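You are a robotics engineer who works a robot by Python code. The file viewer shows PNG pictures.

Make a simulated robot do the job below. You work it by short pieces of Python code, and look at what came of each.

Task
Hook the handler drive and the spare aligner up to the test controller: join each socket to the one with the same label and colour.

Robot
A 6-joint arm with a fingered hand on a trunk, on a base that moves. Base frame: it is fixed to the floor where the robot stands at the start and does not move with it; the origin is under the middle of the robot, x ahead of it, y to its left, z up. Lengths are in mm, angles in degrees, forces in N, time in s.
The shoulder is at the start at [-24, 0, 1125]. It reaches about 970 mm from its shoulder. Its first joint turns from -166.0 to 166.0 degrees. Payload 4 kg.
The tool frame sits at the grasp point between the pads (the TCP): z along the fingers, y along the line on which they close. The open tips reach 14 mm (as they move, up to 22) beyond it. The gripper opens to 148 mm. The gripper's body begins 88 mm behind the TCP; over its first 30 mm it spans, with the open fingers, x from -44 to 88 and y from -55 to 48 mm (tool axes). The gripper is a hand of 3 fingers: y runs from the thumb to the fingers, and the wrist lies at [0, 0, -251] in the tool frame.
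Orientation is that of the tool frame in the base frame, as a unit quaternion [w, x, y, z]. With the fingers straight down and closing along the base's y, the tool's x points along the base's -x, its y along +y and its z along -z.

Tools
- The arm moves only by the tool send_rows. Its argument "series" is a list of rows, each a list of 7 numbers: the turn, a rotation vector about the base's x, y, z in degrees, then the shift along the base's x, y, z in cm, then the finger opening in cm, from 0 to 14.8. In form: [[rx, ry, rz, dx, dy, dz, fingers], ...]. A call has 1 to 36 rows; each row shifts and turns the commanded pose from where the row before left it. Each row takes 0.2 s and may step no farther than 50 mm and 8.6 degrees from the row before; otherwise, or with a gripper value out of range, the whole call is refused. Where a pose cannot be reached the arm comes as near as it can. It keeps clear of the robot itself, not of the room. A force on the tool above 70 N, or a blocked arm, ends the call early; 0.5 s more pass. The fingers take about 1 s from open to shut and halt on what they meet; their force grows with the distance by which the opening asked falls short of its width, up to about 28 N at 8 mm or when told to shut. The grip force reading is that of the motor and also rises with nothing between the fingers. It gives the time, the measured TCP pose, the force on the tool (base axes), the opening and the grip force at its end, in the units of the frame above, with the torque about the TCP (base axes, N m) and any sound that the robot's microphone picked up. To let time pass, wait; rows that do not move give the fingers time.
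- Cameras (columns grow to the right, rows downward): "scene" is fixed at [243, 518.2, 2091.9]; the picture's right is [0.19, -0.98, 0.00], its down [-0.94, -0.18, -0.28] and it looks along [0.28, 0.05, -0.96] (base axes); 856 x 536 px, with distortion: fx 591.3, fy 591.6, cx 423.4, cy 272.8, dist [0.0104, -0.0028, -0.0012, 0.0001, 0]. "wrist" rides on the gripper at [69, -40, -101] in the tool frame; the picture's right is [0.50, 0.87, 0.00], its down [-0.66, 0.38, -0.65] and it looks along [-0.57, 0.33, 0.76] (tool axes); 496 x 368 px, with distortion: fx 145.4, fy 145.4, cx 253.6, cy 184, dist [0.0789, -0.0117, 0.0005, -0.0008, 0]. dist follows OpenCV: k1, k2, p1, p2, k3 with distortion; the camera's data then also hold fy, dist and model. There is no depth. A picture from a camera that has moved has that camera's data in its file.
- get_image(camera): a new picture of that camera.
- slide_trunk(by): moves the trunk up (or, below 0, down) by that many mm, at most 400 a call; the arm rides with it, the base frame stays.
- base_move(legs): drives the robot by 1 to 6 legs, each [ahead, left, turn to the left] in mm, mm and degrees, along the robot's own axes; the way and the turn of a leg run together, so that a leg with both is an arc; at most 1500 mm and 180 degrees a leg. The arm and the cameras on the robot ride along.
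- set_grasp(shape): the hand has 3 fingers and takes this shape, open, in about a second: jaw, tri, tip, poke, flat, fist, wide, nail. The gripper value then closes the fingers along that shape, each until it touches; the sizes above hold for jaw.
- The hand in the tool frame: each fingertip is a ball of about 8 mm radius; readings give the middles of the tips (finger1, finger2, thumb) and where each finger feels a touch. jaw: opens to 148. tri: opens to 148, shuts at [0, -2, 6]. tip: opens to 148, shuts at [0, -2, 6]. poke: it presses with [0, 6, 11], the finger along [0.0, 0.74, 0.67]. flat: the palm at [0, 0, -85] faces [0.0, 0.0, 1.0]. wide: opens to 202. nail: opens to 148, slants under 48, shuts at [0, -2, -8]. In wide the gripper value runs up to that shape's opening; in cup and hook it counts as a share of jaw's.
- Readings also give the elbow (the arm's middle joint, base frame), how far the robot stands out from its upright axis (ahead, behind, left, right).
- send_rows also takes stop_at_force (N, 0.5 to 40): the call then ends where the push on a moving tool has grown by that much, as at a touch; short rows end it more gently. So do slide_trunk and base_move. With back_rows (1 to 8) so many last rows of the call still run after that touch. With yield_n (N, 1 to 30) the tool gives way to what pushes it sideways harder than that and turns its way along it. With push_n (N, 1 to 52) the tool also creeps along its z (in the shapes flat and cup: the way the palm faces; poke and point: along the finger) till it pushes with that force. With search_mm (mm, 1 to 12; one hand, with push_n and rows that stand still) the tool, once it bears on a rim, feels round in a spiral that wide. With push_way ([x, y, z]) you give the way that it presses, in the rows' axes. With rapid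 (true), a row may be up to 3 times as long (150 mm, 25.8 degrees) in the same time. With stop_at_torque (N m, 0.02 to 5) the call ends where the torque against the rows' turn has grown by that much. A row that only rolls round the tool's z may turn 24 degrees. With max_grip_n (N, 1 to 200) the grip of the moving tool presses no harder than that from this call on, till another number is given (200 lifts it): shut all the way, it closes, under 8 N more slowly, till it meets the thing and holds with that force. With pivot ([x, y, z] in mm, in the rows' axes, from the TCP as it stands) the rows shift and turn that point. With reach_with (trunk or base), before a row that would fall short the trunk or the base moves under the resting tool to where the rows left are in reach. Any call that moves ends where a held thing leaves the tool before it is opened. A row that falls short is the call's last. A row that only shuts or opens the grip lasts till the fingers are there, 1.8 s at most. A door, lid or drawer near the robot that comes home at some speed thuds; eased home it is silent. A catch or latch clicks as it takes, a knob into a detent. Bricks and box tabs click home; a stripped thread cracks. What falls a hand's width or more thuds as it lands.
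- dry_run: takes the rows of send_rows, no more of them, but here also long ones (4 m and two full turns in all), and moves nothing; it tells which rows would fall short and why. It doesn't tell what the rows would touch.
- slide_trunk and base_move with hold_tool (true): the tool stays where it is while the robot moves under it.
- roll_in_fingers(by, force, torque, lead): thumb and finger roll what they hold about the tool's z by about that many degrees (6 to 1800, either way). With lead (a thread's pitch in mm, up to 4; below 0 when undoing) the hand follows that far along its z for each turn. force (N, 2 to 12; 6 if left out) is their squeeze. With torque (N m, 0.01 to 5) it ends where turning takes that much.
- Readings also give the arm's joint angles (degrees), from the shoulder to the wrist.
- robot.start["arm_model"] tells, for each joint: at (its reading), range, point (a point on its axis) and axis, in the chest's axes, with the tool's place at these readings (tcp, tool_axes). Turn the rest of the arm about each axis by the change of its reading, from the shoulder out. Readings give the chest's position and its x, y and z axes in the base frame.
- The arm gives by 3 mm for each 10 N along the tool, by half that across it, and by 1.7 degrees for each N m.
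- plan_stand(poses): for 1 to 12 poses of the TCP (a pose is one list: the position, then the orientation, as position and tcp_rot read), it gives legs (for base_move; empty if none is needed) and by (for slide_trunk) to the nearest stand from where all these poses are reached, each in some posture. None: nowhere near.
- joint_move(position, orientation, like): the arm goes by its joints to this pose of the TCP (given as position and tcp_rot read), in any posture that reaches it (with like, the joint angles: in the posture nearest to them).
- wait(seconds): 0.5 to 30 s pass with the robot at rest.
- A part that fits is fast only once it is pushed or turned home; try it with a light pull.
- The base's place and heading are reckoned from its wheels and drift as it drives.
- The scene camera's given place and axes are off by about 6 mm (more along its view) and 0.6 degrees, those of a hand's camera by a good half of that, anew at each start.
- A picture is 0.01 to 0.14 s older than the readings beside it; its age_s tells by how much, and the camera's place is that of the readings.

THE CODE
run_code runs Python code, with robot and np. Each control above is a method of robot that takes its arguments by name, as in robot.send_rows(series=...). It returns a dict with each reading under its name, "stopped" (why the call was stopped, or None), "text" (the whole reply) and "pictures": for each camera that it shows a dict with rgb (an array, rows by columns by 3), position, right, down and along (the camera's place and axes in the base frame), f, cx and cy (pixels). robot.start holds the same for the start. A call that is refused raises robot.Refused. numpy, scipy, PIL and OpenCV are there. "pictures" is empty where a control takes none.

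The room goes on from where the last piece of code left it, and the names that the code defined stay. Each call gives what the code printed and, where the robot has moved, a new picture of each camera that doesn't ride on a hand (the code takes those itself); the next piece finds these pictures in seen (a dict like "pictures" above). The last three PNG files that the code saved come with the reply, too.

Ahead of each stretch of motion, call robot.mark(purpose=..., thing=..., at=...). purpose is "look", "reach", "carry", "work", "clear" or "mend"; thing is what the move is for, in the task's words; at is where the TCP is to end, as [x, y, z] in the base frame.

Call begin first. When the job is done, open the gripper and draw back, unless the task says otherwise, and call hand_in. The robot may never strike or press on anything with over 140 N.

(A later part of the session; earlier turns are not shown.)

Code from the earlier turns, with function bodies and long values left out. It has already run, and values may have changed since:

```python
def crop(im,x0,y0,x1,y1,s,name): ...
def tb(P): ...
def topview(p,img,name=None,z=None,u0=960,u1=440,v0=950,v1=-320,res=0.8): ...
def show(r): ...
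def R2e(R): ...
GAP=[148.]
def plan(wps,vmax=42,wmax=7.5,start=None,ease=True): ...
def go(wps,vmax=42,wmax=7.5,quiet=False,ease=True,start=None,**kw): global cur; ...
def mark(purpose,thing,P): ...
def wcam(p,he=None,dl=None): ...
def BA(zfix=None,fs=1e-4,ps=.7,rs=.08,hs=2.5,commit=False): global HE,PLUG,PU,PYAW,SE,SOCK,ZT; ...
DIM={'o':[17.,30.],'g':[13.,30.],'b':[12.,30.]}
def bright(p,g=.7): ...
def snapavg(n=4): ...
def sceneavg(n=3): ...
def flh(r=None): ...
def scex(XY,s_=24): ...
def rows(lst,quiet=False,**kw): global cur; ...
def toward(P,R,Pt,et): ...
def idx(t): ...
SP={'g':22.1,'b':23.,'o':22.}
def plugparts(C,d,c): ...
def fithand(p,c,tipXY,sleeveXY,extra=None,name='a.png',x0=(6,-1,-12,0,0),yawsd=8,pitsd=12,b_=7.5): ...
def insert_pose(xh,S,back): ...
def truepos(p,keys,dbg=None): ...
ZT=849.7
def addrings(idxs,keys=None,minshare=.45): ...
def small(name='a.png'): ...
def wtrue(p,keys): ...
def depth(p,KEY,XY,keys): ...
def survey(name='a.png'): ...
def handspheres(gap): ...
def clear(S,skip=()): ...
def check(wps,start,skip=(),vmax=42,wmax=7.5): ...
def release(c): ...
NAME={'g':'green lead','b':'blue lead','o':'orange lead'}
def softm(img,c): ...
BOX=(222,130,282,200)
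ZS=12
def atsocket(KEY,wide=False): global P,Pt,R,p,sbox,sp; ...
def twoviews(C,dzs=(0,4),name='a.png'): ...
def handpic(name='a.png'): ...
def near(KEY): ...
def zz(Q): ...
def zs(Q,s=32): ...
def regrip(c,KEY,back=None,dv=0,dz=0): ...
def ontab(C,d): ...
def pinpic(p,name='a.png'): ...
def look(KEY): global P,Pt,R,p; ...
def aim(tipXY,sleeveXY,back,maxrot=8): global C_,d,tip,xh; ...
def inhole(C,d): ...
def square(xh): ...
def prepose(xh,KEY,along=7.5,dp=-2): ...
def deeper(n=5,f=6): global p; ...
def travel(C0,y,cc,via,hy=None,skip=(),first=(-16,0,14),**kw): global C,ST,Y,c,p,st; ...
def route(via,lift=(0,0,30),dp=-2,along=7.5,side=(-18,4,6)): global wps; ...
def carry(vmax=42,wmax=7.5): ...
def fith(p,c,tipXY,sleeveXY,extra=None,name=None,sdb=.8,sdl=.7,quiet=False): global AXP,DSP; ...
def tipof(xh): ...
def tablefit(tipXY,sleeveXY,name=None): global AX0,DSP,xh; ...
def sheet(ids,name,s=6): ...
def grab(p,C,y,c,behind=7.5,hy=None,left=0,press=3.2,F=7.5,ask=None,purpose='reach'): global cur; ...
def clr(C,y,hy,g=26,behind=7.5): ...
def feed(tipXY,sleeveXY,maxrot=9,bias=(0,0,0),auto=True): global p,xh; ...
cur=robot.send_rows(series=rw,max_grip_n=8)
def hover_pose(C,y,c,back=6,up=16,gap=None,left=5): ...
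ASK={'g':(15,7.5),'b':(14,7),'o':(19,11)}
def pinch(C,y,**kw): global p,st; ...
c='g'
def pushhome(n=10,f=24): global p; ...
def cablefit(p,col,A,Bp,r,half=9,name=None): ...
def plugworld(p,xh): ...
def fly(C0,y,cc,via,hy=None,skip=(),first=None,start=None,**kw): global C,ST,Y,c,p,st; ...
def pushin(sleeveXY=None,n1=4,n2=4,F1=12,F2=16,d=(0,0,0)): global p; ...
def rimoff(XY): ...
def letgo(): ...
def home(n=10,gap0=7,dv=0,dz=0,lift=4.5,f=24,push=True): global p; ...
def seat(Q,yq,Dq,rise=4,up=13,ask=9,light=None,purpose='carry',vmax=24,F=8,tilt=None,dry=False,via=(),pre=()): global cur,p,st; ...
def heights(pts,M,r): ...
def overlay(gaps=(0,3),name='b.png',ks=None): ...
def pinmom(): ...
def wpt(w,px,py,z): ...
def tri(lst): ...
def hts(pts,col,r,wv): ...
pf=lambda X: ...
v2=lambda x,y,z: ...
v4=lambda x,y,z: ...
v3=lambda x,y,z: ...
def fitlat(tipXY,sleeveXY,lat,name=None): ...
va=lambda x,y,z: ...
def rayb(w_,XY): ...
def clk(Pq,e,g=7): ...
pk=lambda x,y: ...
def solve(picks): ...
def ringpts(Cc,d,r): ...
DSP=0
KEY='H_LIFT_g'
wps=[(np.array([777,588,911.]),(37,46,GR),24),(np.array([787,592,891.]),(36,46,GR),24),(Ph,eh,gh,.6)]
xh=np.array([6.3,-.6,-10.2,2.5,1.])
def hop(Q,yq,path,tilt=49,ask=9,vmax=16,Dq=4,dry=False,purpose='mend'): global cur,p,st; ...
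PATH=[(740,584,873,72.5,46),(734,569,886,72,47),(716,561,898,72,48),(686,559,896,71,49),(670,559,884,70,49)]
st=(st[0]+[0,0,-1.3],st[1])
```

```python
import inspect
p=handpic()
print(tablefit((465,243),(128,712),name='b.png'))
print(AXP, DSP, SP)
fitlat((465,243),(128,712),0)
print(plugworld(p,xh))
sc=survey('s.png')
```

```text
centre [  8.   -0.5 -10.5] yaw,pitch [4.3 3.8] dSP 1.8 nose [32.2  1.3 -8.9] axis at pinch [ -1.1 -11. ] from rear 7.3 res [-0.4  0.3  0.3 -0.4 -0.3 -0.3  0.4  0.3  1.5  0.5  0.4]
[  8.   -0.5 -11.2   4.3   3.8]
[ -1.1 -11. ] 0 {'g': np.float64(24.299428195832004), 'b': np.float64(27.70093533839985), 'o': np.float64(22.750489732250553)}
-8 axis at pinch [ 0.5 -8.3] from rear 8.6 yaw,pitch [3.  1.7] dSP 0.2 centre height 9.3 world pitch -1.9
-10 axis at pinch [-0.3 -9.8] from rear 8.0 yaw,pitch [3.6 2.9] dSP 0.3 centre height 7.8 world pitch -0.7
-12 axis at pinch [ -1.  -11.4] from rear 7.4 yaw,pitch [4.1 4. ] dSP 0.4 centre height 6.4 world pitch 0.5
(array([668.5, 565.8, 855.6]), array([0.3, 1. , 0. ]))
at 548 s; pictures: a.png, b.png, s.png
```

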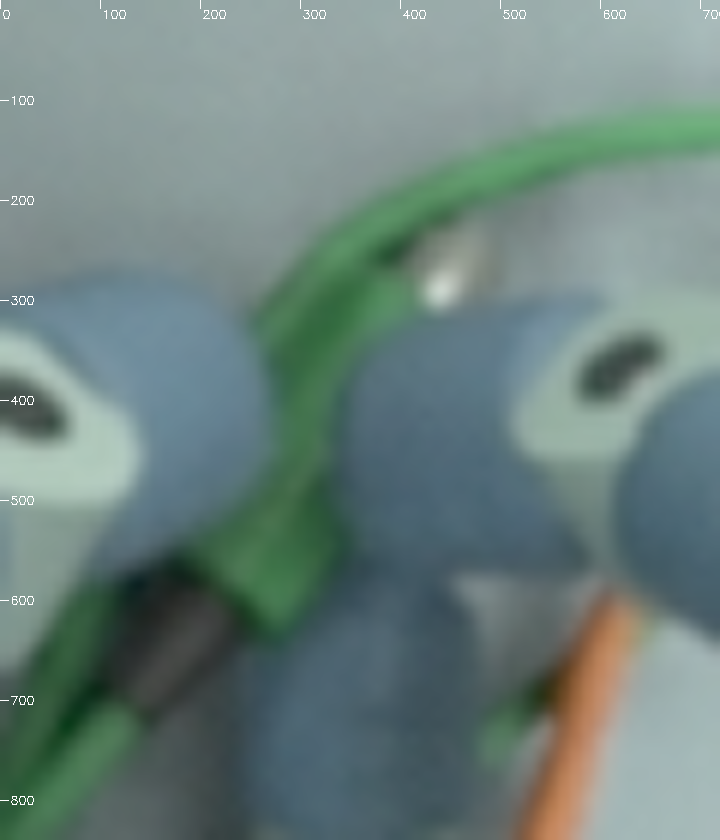

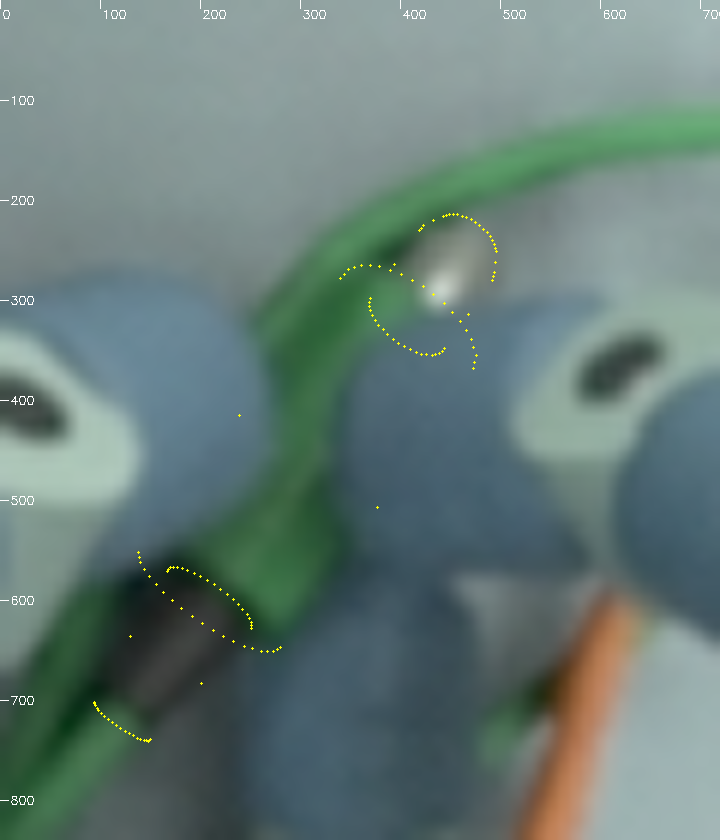

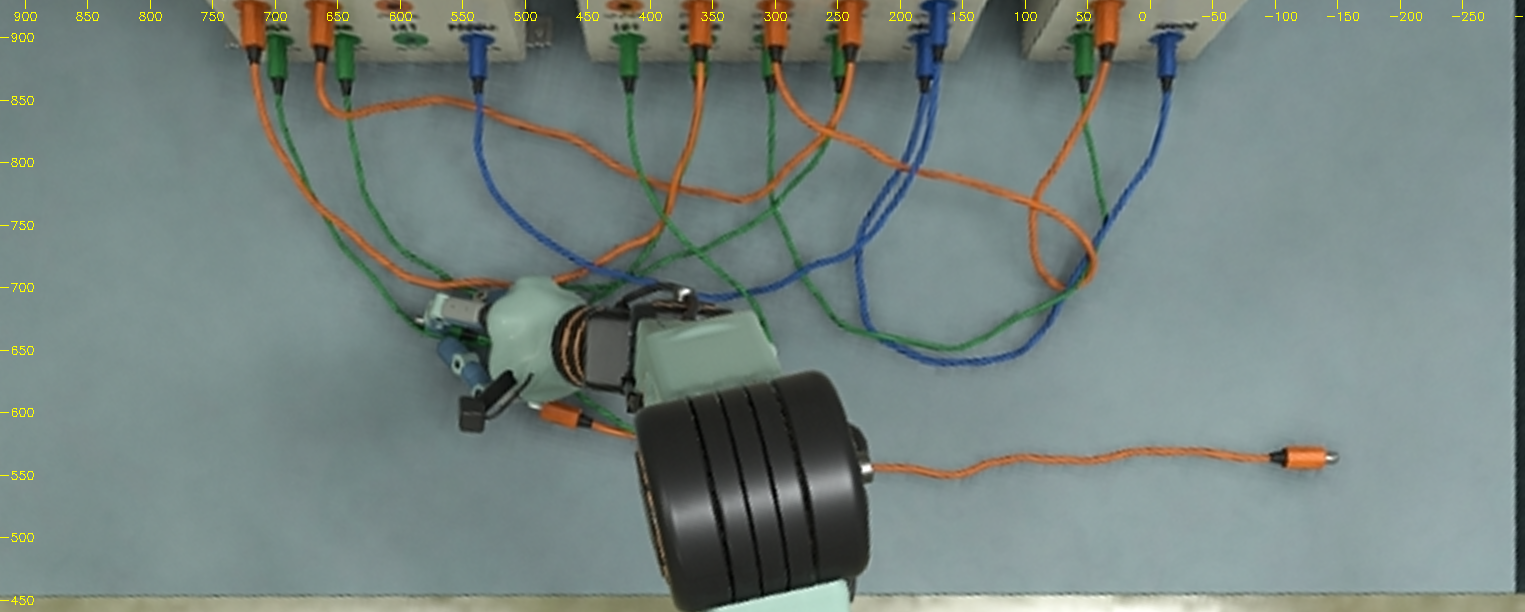

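```python
flh();show(cur)
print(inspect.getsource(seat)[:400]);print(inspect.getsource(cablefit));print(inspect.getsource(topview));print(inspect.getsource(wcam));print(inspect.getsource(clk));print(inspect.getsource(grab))
p=snapavg();crop(bright(p,.75),100,0,400,250,4,'w.png')
print(DIM,ASK,BOX,ZS)
```

```text
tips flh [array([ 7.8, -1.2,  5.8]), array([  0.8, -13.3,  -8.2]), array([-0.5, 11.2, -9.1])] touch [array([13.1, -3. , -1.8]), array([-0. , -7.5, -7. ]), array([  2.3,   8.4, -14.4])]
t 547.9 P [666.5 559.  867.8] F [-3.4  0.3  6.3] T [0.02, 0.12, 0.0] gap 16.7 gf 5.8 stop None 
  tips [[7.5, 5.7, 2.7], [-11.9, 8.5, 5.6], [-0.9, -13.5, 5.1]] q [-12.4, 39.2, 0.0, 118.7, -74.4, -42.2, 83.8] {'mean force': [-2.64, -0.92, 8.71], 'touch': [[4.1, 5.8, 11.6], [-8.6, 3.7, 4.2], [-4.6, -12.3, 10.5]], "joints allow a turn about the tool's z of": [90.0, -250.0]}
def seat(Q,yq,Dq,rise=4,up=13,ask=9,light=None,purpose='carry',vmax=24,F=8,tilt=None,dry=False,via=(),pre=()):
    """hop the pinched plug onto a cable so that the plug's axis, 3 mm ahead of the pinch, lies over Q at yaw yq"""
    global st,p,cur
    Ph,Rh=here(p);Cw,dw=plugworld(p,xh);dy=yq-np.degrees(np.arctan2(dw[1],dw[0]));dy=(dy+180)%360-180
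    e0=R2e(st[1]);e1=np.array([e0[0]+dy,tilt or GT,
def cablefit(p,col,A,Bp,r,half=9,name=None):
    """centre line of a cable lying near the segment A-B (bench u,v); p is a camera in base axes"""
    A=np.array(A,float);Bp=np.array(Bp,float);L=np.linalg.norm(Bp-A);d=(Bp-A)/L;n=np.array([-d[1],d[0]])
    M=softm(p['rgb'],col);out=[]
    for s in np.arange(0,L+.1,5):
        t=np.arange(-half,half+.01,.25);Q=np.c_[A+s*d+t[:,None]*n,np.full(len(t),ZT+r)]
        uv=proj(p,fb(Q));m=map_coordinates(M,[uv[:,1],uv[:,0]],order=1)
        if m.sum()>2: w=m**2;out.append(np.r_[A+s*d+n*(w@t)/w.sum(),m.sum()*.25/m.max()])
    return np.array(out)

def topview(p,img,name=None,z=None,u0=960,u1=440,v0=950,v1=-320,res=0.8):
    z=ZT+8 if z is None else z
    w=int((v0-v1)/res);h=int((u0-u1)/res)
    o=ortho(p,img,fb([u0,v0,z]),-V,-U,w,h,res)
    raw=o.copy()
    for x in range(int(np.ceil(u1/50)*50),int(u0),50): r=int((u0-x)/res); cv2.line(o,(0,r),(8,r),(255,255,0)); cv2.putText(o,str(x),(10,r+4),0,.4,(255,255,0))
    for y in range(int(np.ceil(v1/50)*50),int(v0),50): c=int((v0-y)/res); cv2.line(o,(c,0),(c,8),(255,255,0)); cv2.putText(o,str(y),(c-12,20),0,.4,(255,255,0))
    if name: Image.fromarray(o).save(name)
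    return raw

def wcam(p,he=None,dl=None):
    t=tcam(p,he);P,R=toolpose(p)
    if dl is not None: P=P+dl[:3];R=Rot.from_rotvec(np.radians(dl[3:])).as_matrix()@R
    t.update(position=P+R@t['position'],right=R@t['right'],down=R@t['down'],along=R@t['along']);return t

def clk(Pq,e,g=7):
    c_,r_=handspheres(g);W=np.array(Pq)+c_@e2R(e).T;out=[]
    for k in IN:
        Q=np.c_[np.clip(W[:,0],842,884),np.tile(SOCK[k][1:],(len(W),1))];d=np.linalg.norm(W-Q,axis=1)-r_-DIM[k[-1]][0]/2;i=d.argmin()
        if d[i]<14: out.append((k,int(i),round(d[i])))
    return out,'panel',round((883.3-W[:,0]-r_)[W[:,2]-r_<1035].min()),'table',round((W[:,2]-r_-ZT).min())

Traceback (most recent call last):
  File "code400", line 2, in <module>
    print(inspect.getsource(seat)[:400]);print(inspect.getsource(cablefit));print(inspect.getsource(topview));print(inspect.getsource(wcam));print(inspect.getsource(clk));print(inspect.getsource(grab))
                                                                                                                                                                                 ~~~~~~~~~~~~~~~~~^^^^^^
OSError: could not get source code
at 548 s; pictures: none, as the robot has not moved
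```

```python
p=snapavg();crop(bright(p,.75),100,0,400,250,4,'w.png')
print(DIM,ASK,BOX,ZS)
wc=wcam(p)
topview(wc,bright(p,.75),'t.png',z=ZT+2,u0=750,u1=600,v0=660,v1=480,res=.2)
print(cablefit(wc,'g',(664,580),(680,610),2,half=12).round(1))
```

```text
Traceback (most recent call last):
  File "code401", line 1, in <module>
    p=snapavg();crop(bright(p,.75),100,0,400,250,4,'w.png')
                ~~~~^^^^^^^^^^^^^^^^^^^^^^^^^^^^^^^^^^^^^^^
  File "code1", line 9, in crop
    c=cv2.resize(im[y0:y1,x0:x1],None,fx=s,fy=s,interpolation=cv2.INTER_CUBIC)
                 ~~^^^^^^^^^^^^^
KeyError: (slice(0, 250, None), slice(100, 400, None))
at 548 s; pictures: none, as the robot has not moved
```

```python
p=snapavg();crop(bright(p,.75)['rgb'],100,0,400,250,4,'w.png')
print(DIM,ASK,BOX,ZS)
wc=wcam(p)
topview(wc,bright(p,.75)['rgb'],'t.png',z=ZT+2,u0=750,u1=600,v0=660,v1=480,res=.2)
print(cablefit(wc,'g',(664,580),(680,610),2,half=12).round(1))
```

```text
{'o': [17.0, 30.0], 'g': [13.0, 30.0], 'b': [12.0, 30.0]} {'g': (15, 7.5), 'b': (14, 7), 'o': (19, 11)} (222, 130, 282, 200) 12
[[667.5 578.1   9.5]
 [669.3 582.9   9.6]
 [671.1 587.6   8.1]
 [672.9 592.3   4.8]
 [676.  596.3   4.3]
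 [679.7 600.    4.4]
 [683.3 603.7   4.3]]
at 548 s; pictures: w.png, t.png
```

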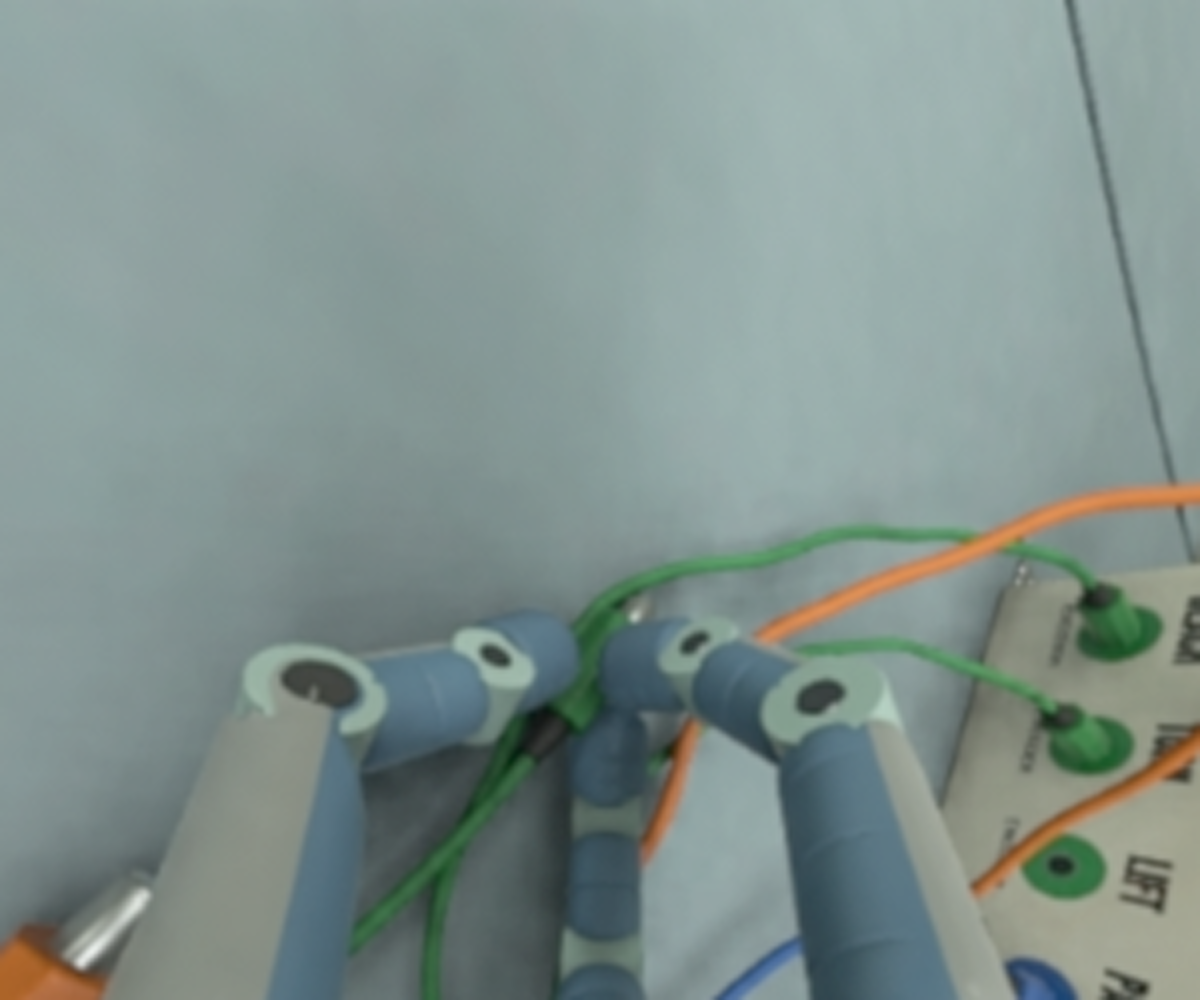

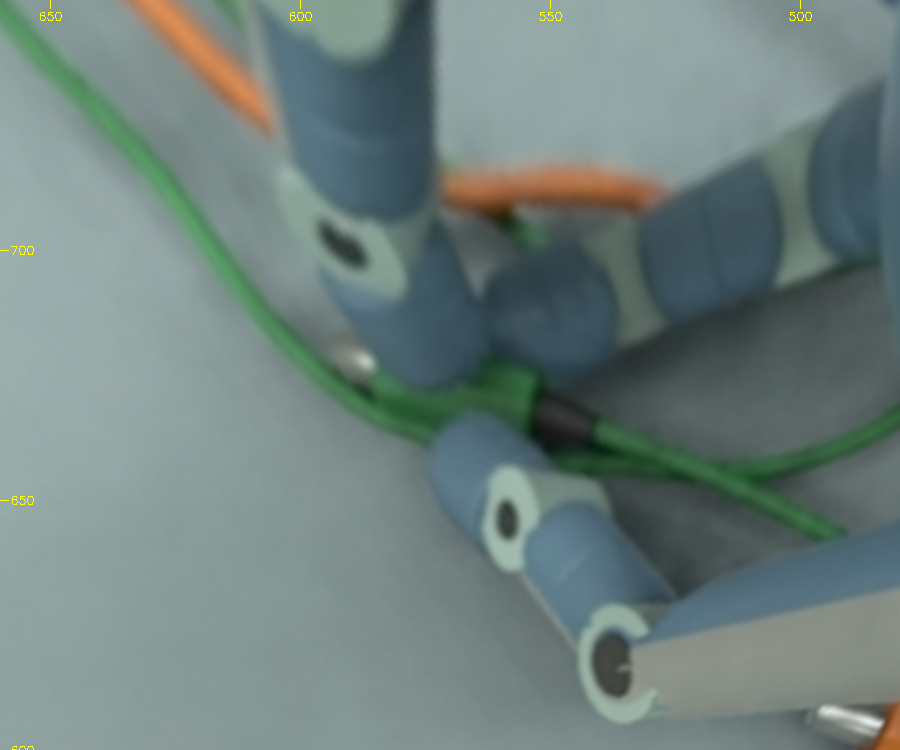

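```python
a=cablefit(wc,'g',(676,596),(740,650),2,half=9)
b=cablefit(sc,'g',(676,596),(740,650),2,half=9)
print(a.round(1));print(b.round(1))
print(tb(wc['position']),tb(sc['position']))
print(cablefit(sc,'o',(712,585),(760,650),3,half=14).round(1))
topview(sc,sc['rgb'],'t.png',z=ZT+2,u0=800,u1=600,v0=720,v1=480,res=.25)
```

```text
[[675.9 596.1   4.3]
 [679.4 599.7   4.3]
 [682.9 603.3   4.1]
 [686.5 606.8   3.9]
 [690.4 610.    3.9]
 [694.3 613.1   4.2]
 [698.3 616.    4.1]
 [702.4 619.    4. ]
 [706.5 621.9   4.2]
 [710.6 624.8   4.3]
 [714.5 627.9   4.4]
 [718.3 631.2   4.5]
 [721.9 634.6   4.5]
 [725.6 638.    4.4]
 [729.2 641.5   4.3]
 [732.7 645.1   4.3]
 [736.1 648.8   4.1]]
[[676.5 595.5   4.3]
 [679.9 599.1   4.3]
 [683.2 603.    4.3]
 [687.  606.2   4.8]
 [691.  609.2   4.8]
 [695.  612.3   4.2]
 [699.1 615.1   4.5]
 [703.1 618.1   4.5]
 [707.2 621.1   4.8]
 [711.  624.2   4.2]
 [714.7 627.7   4.3]
 [718.2 631.2   4.4]
 [721.7 634.9   4.4]
 [725.1 638.6   3.9]
 [728.7 642.1   4.3]
 [732.5 645.4   4.5]
 [736.3 648.5   4.3]]
[593.  528.3 973.2] [ 432.1  363.2 2083.1]
[[707.3 588.4   6.9]
 [709.  593.4   6.6]
 [711.  598.1   6.8]
 [713.7 602.4   6.2]
 [716.6 606.5   6.1]
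 [719.6 610.4   6.5]
 [722.9 614.2   6.7]
 [725.8 618.3   6.4]
 [728.8 622.3   6.6]
 [731.9 626.2   6.5]
 [735.2 630.    6.5]
 [738.7 633.6   6.5]
 [742.2 637.3   6.4]
 [745.5 641.    5.9]
 [748.7 644.9   6. ]
 [752.  648.7   5.8]
 [755.2 652.5   5.5]]
at 548 s; pictures: t.png
```

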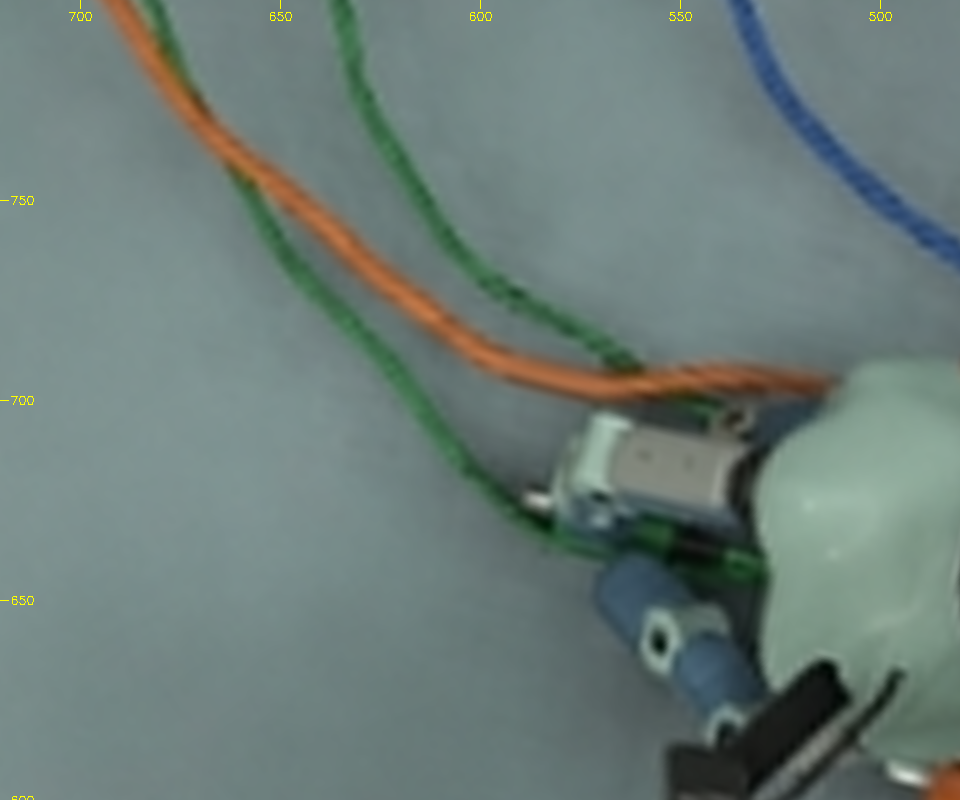

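```python
print(st[0],R2e(st[1]))
seat((681.2,601.3),75,4,up=13,tilt=49,vmax=18,pre=[(0,9),(2.5,9),(3,9)],purpose='mend')
wc=wcam(p);topview(wc,bright(p,.75)['rgb'],'t.png',z=ZT+2,u0=750,u1=600,v0=690,v1=510,res=.2)
```

```text
[667.  559.3 865.3] [70.2 49.   4.5]
[680.6 599.7 866.1] [70.4 49.   4.5] 10 (np.float64(2.0), np.float64(0.0), np.float64(39.0), array([-17.,  40., 114., -74., -39.,  89.])) {'panel': 168, 'table': 4, 'plugs': 114}
t 550.4 P [680.2 599.3 867.6] F [0.7 0.2 4.5] T [-0.02, -0.05, 0.0] gap 14.8 gf 0.0 stop None 
  tips [[12.9, 6.2, 6.1], [-10.9, 11.0, 5.0], [-0.4, -16.0, 6.5]] q [-17.1, 40.6, 0.0, 114.2, -72.7, -39.5, 87.1] {'touch': [None, [-7.8, 3.1, 4.2], [-3.8, -14.0, 11.0]], "joints allow a turn about the tool's z of": [80.0, -260.0]}
tips flh [array([13.5,  1.1,  7.7]), array([  1.6, -15. ,  -6.2]), array([  0.2,  13.7, -10.6])] touch [None, array([ 0.2, -6.6, -6.7]), array([  2.6,  10.2, -14.8])]
at 551 s; pictures: scene, a.png, t.png
```

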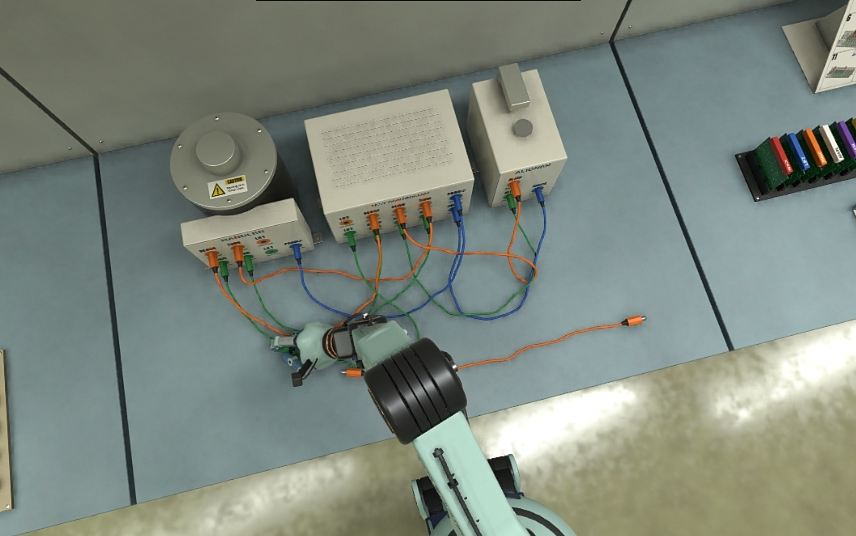

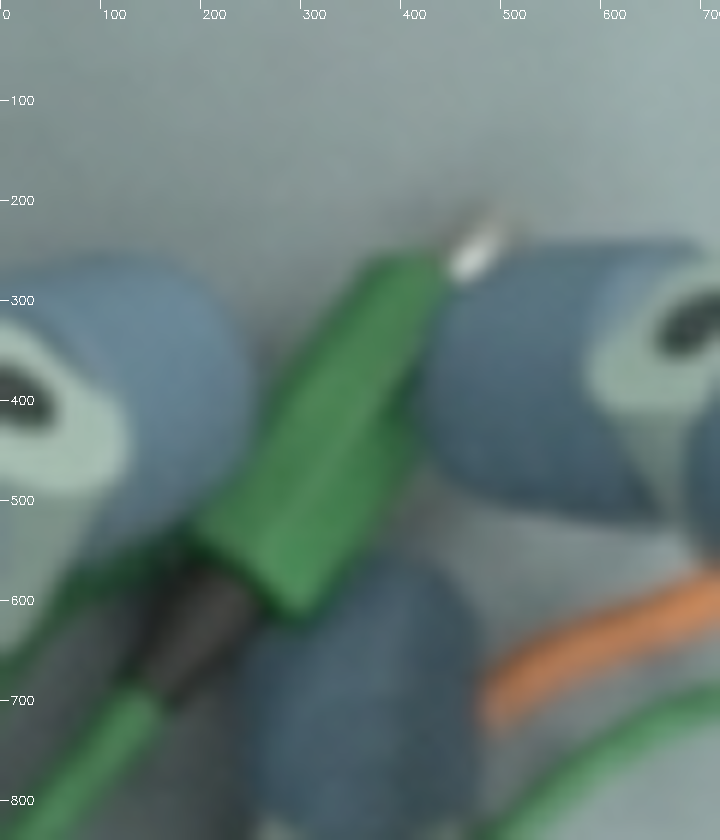

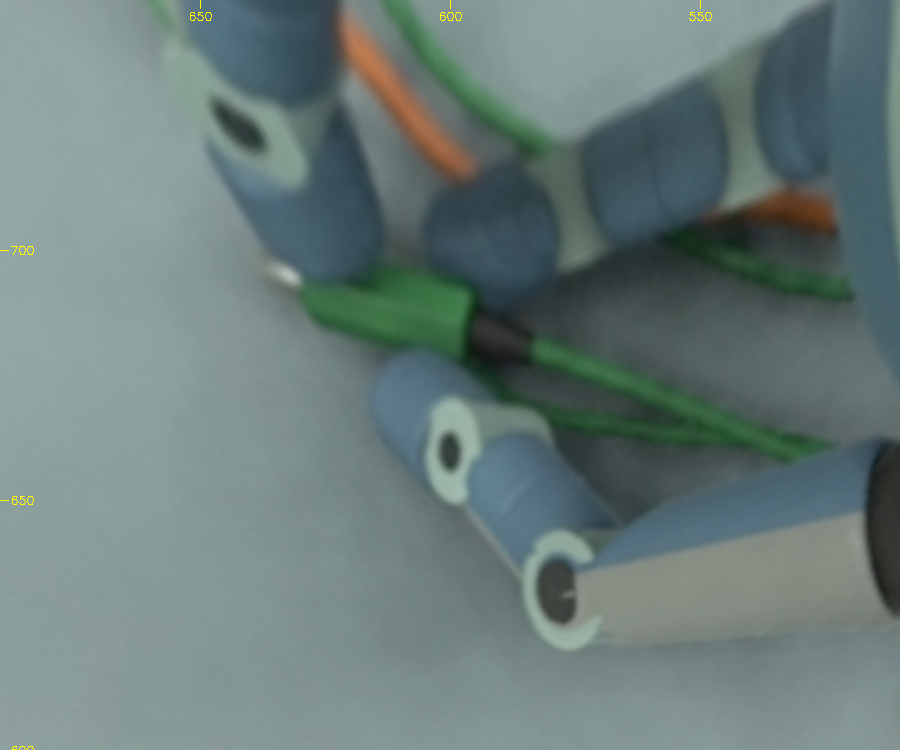

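```python
fitlat((495,224),(146,698),-.6)
AX0=np.array([-.6,-8.5]);x=fith(p,c,(495,224),(146,698),name='b.png',sdb=1.5,sdl=1.2);print(plugworld(p,x)[0][2]-ZT)
```

```text
-8 axis at pinch [-0.3 -8.2] from rear 6.6 yaw,pitch [4.2 5. ] dSP 0.4 centre height 10.6 world pitch 1.5
-10 axis at pinch [-1.  -9.7] from rear 6.0 yaw,pitch [4.8 6.1] dSP 0.5 centre height 9.2 world pitch 2.7
-12 axis at pinch [ -1.7 -11.3] from rear 5.4 yaw,pitch [5.3 7.3] dSP 0.6 centre height 7.8 world pitch 3.9
centre [ 8.9  0.3 -7.7] yaw,pitch [4.6 5.7] dSP 0.2 nose [33.1  2.3 -5.2] axis at pinch [-0.4 -8.5] from rear 6.4 res [-0.   0.1  0.  -0.   0.2 -0.   0.5  0.4  0.2]
10.348420085416592
at 551 s; pictures: b.png
```

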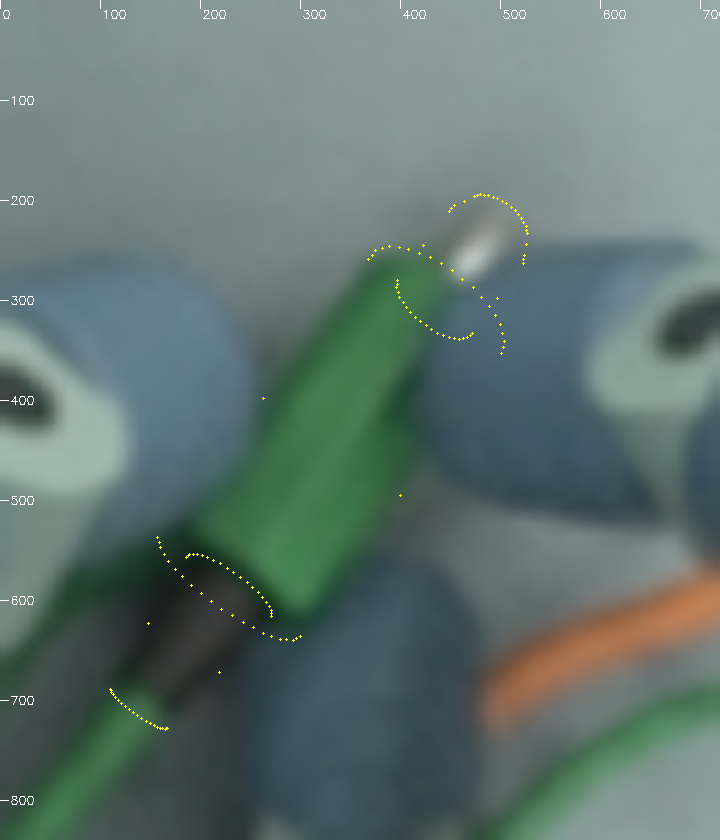

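```python
y=np.radians(70.4);f_=np.array([np.cos(y),np.sin(y),0]);l_=np.array([-np.sin(y),np.cos(y),0])
d0=1.8*f_+.4*l_
mark('carry',NAME[c],st[0]+d0+[0,0,18])
rows([(d0,15.5),([0,0,0],9.5),([0,0,0],9.5),([0,0,3],9.5),([0,0,5],9.5),([0,0,5],9.5),([0,0,5],9.5)],max_grip_n=8)
st=(st[0]+d0+[0,0,18],st[1]);p=handpic()
```

```text
t 553.0 P [678.9 602.6 883.8] F [0.4 0.  0.1] T [-0.02, 0.01, -0.01] gap 12.9 gf 8.3 stop None 
  tips [[8.1, 4.1, 3.5], [-9.6, 8.7, 4.9], [-0.3, -13.9, 6.3]] q [-17.4, 38.3, 0.0, 114.7, -74.8, -39.0, 90.4] {'touch': [[3.9, 3.4, 8.2], [-7.9, 3.8, 5.1], [-1.9, -9.0, 5.9]], "joints allow a turn about the tool's z of": [80.0, -260.0]}
tips flh [array([8.3, 0.5, 5.1]), array([  1.5, -12.3,  -6.1]), array([ 0.7, 11.9, -9.5])] touch [array([ 9.6, -1. , -0.9]), array([ 1.1, -7.2, -7. ]), array([ 1. ,  6.8, -8.5])]
at 553 s; pictures: scene, a.png
```

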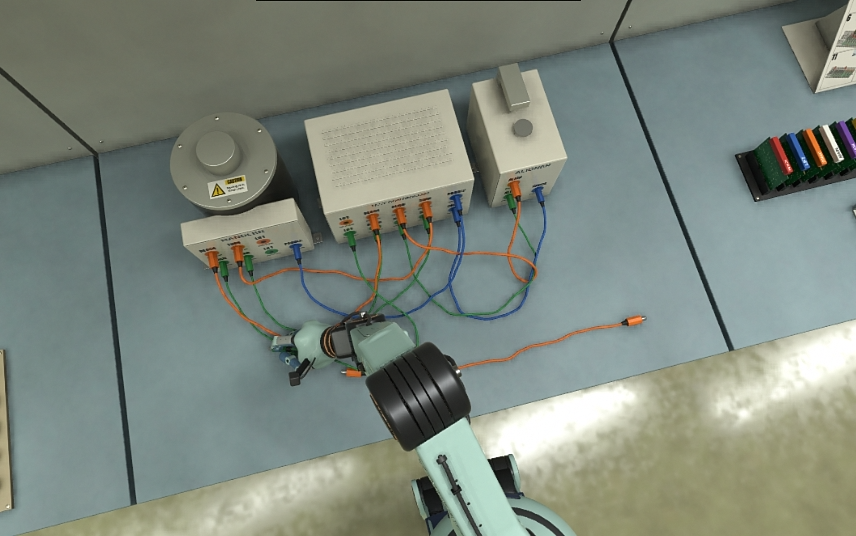

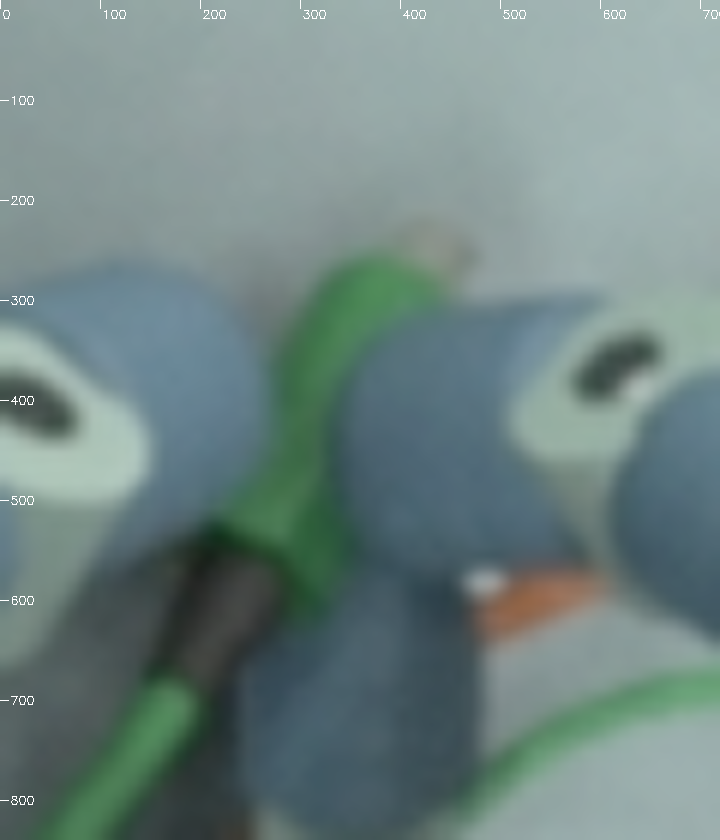

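```python
fitlat((442,248),(175,686),-.2)
AX0=np.array([-.2,-8.2]);xh=fith(p,c,(442,248),(175,686),name='b.png',sdb=1.0,sdl=1.0)
print(SOCK[KEY],prepose(xh,KEY,9,0))
sc=survey('s.png')
```

```text
-8 axis at pinch [-0.1 -8.1] from rear 5.9 yaw,pitch [ 0.8 -8. ] dSP -0.2 centre height 24.1 world pitch -11.7
-10 axis at pinch [-0.8 -9.6] from rear 5.2 yaw,pitch [ 1.3 -7.1] dSP -0.1 centre height 22.6 world pitch -10.8
-12 axis at pinch [ -1.5 -11.1] from rear 4.5 yaw,pitch [ 1.7 -6.2] dSP -0.1 centre height 21.1 world pitch -9.8
centre [ 9.4 -0.  -9.5] yaw,pitch [ 0.8 -8. ] dSP -0.0 nose [ 33.4   0.3 -12.9] axis at pinch [-0.1 -8.3] from rear 5.9 res [ 0.  -0.  -0.   0.   0.1 -0.1  0.1 -0.6 -0. ]
[882.9 584.  898.6] (array([839.8, 588.2, 912.4]), array([-0.8, 61. ,  0. ]))
at 553 s; pictures: b.png, s.png
```

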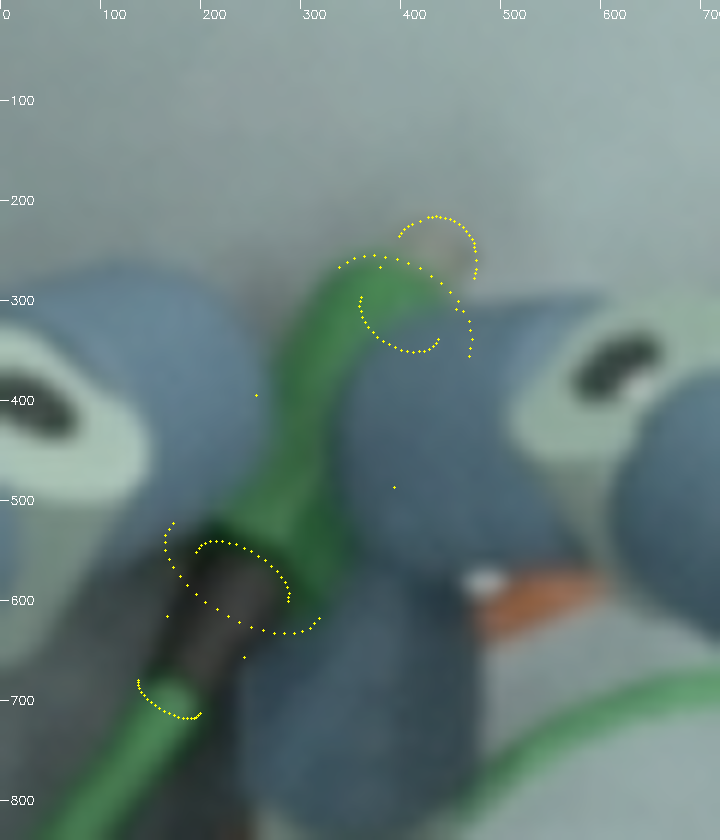

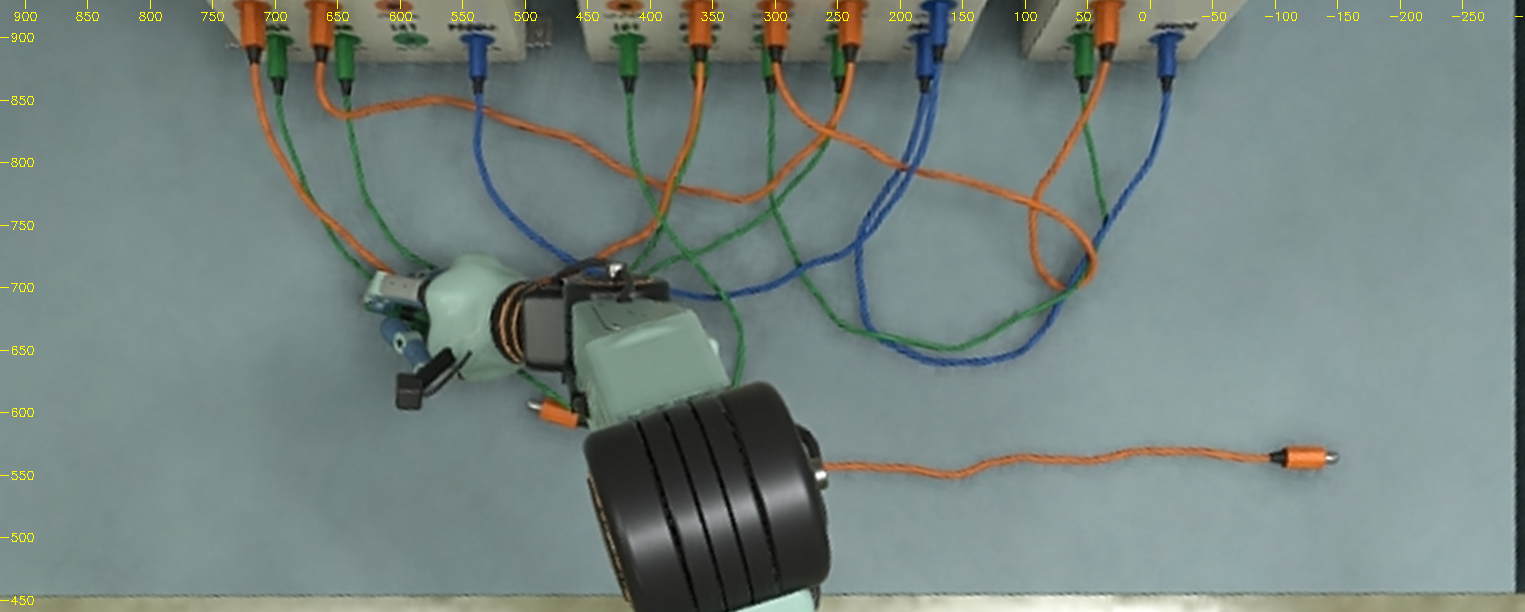

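```python
DSP=0;GAP[0]=9.5
route([(705,597,945,48,53),(752,590,978,18,56),(802,588,982,2,58),(832,588,968,0,60)],lift=(2,0,22),dp=1.5,side=(-1.5,0,25),along=9)
rw,S_=plan(wps,30,7,start=st);print(S_.round(0))
```

```text
[840.1 588.2 912.6] [-0.8 59.5  0. ]
16 rows; joint step,err,min q5,q 17.0 0.0 32.0 [-36.  47.  98.  55. -42.  29.] {'panel': 23, 'table': 26, 'plugs': 7}
[[681. 602. 884.  70.  49.   4.  10.]
 [682. 602. 900.  70.  49.   4.  10.]
 [686. 601. 917.  69.  49.   4.  10.]
 [691. 600. 928.  63.  51.   3.  10.]
 [698. 598. 937.  55.  52.   2.  10.]
 [706. 597. 946.  47.  53.   2.  10.]
 [713. 595. 954.  41.  54.   2.  10.]
 [722. 594. 963.  35.  54.   2.  10.]
 [732. 592. 970.  29.  55.   2.  10.]
 [743. 591. 976.  22.  56.   2.  10.]
 [757. 590. 979.  16.  56.   2.  10.]
 [775. 589. 981.   9.  57.   2.  10.]
 [797. 588. 982.   3.  58.   2.  10.]
 [823. 588. 975.   1.  59.   2.  10.]
 [836. 588. 954.  -0.  60.   1.  10.]
 [839. 588. 931.  -1.  60.   0.  10.]
 [840. 588. 916.  -1.  60.   0.  10.]
 [840. 588. 913.  -1.  60.   0.  10.]]
at 553 s; pictures: none, as the robot has not moved
```

```python
mark('carry',NAME[c],wps[-1][0]);go(wps,30,7,start=st,max_grip_n=8);flh();look(KEY)
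crop(bright(p,.75)['rgb'],100,0,400,300,3,'w.png')
```

```text
t 556.2 P [823.  586.8 970.9] F [-0.3 -0.7 -0.4] T [0.02, 0.0, -0.03] gap 8.2 gf 0.1 stop stopped in row 15: the held thing left the tool; the commanded pose is now the measured one 
  tips [[11.1, 5.3, 5.7], [-10.4, 6.4, 5.3], [-0.5, -13.0, 5.7]] q [-36.3, 37.6, 0.0, 103.4, 58.0, -38.9, 25.7] {"joints allow a turn about the tool's z of": [140.0, -190.0], 'stopped in row 15': 'the held thing left the tool; the commanded pose is now the measured one'}
tips flh [array([11.9,  1. ,  6.4]), array([  0.7, -10.7,  -7.8]), array([ 0.4, 11. , -9. ])] touch []
true [824.4 585.6 971.1] [ 0.7 -1.2 -0.1] ['H_LIFT_g', 'H_LIFT_o'] [ 0.7  0.3 -0.3 -0.2]
at 557 s; pictures: scene, a.png, w.png
```

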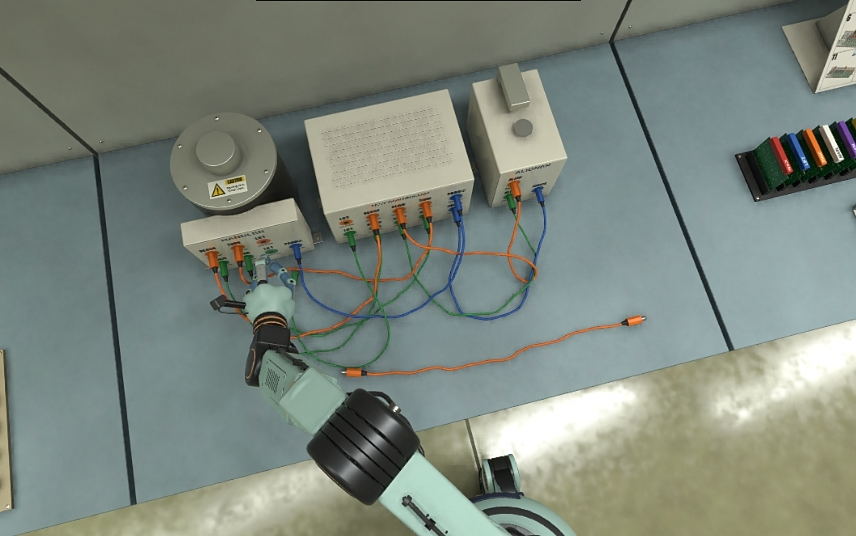

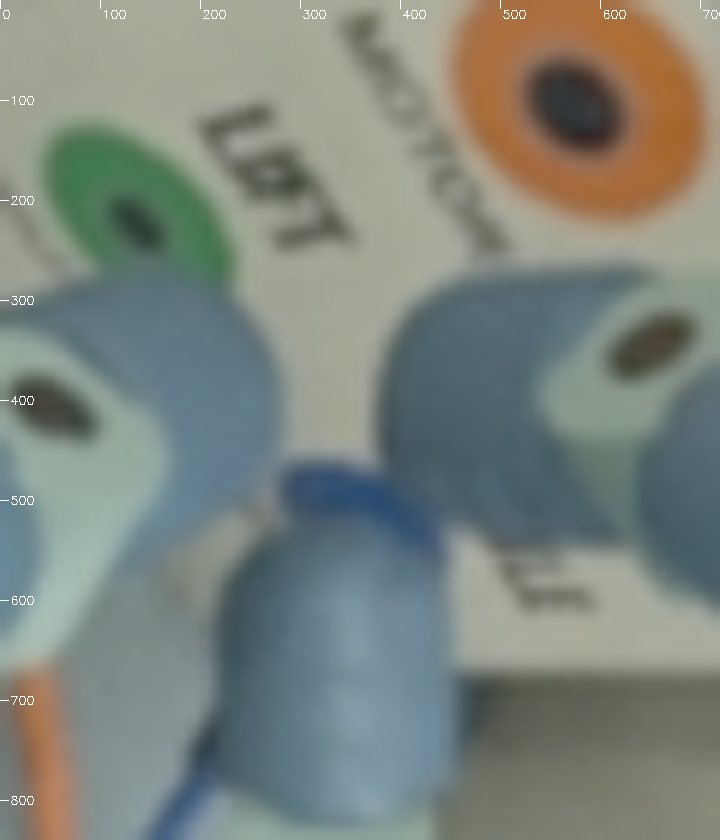

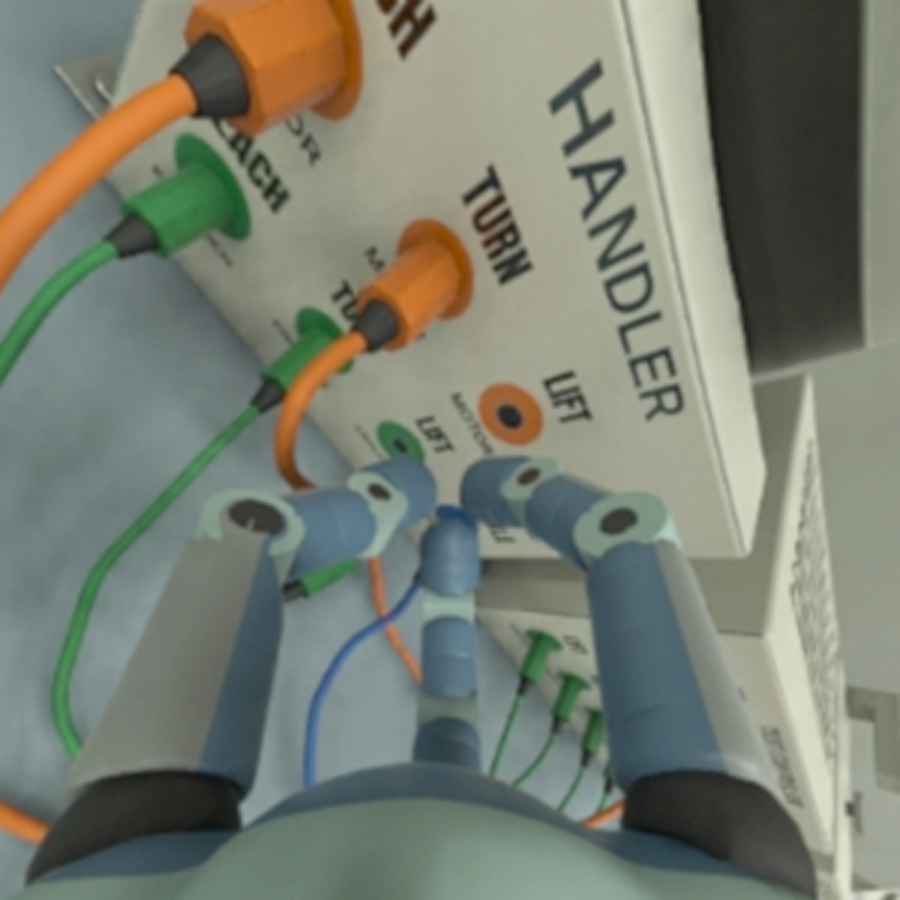

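```python
sc=survey('s.png')
topview(sc,sc['rgb'],'t.png',z=ZT+6,u0=900,u1=680,v0=680,v1=440,res=.25)
p=snapavg();wc=wcam(p)
topview(wc,bright(p,.75)['rgb'],'t2.png',z=ZT+6,u0=900,u1=680,v0=680,v1=440,res=.25)
```

```text
at 557 s; pictures: s.png, t.png, t2.png
```

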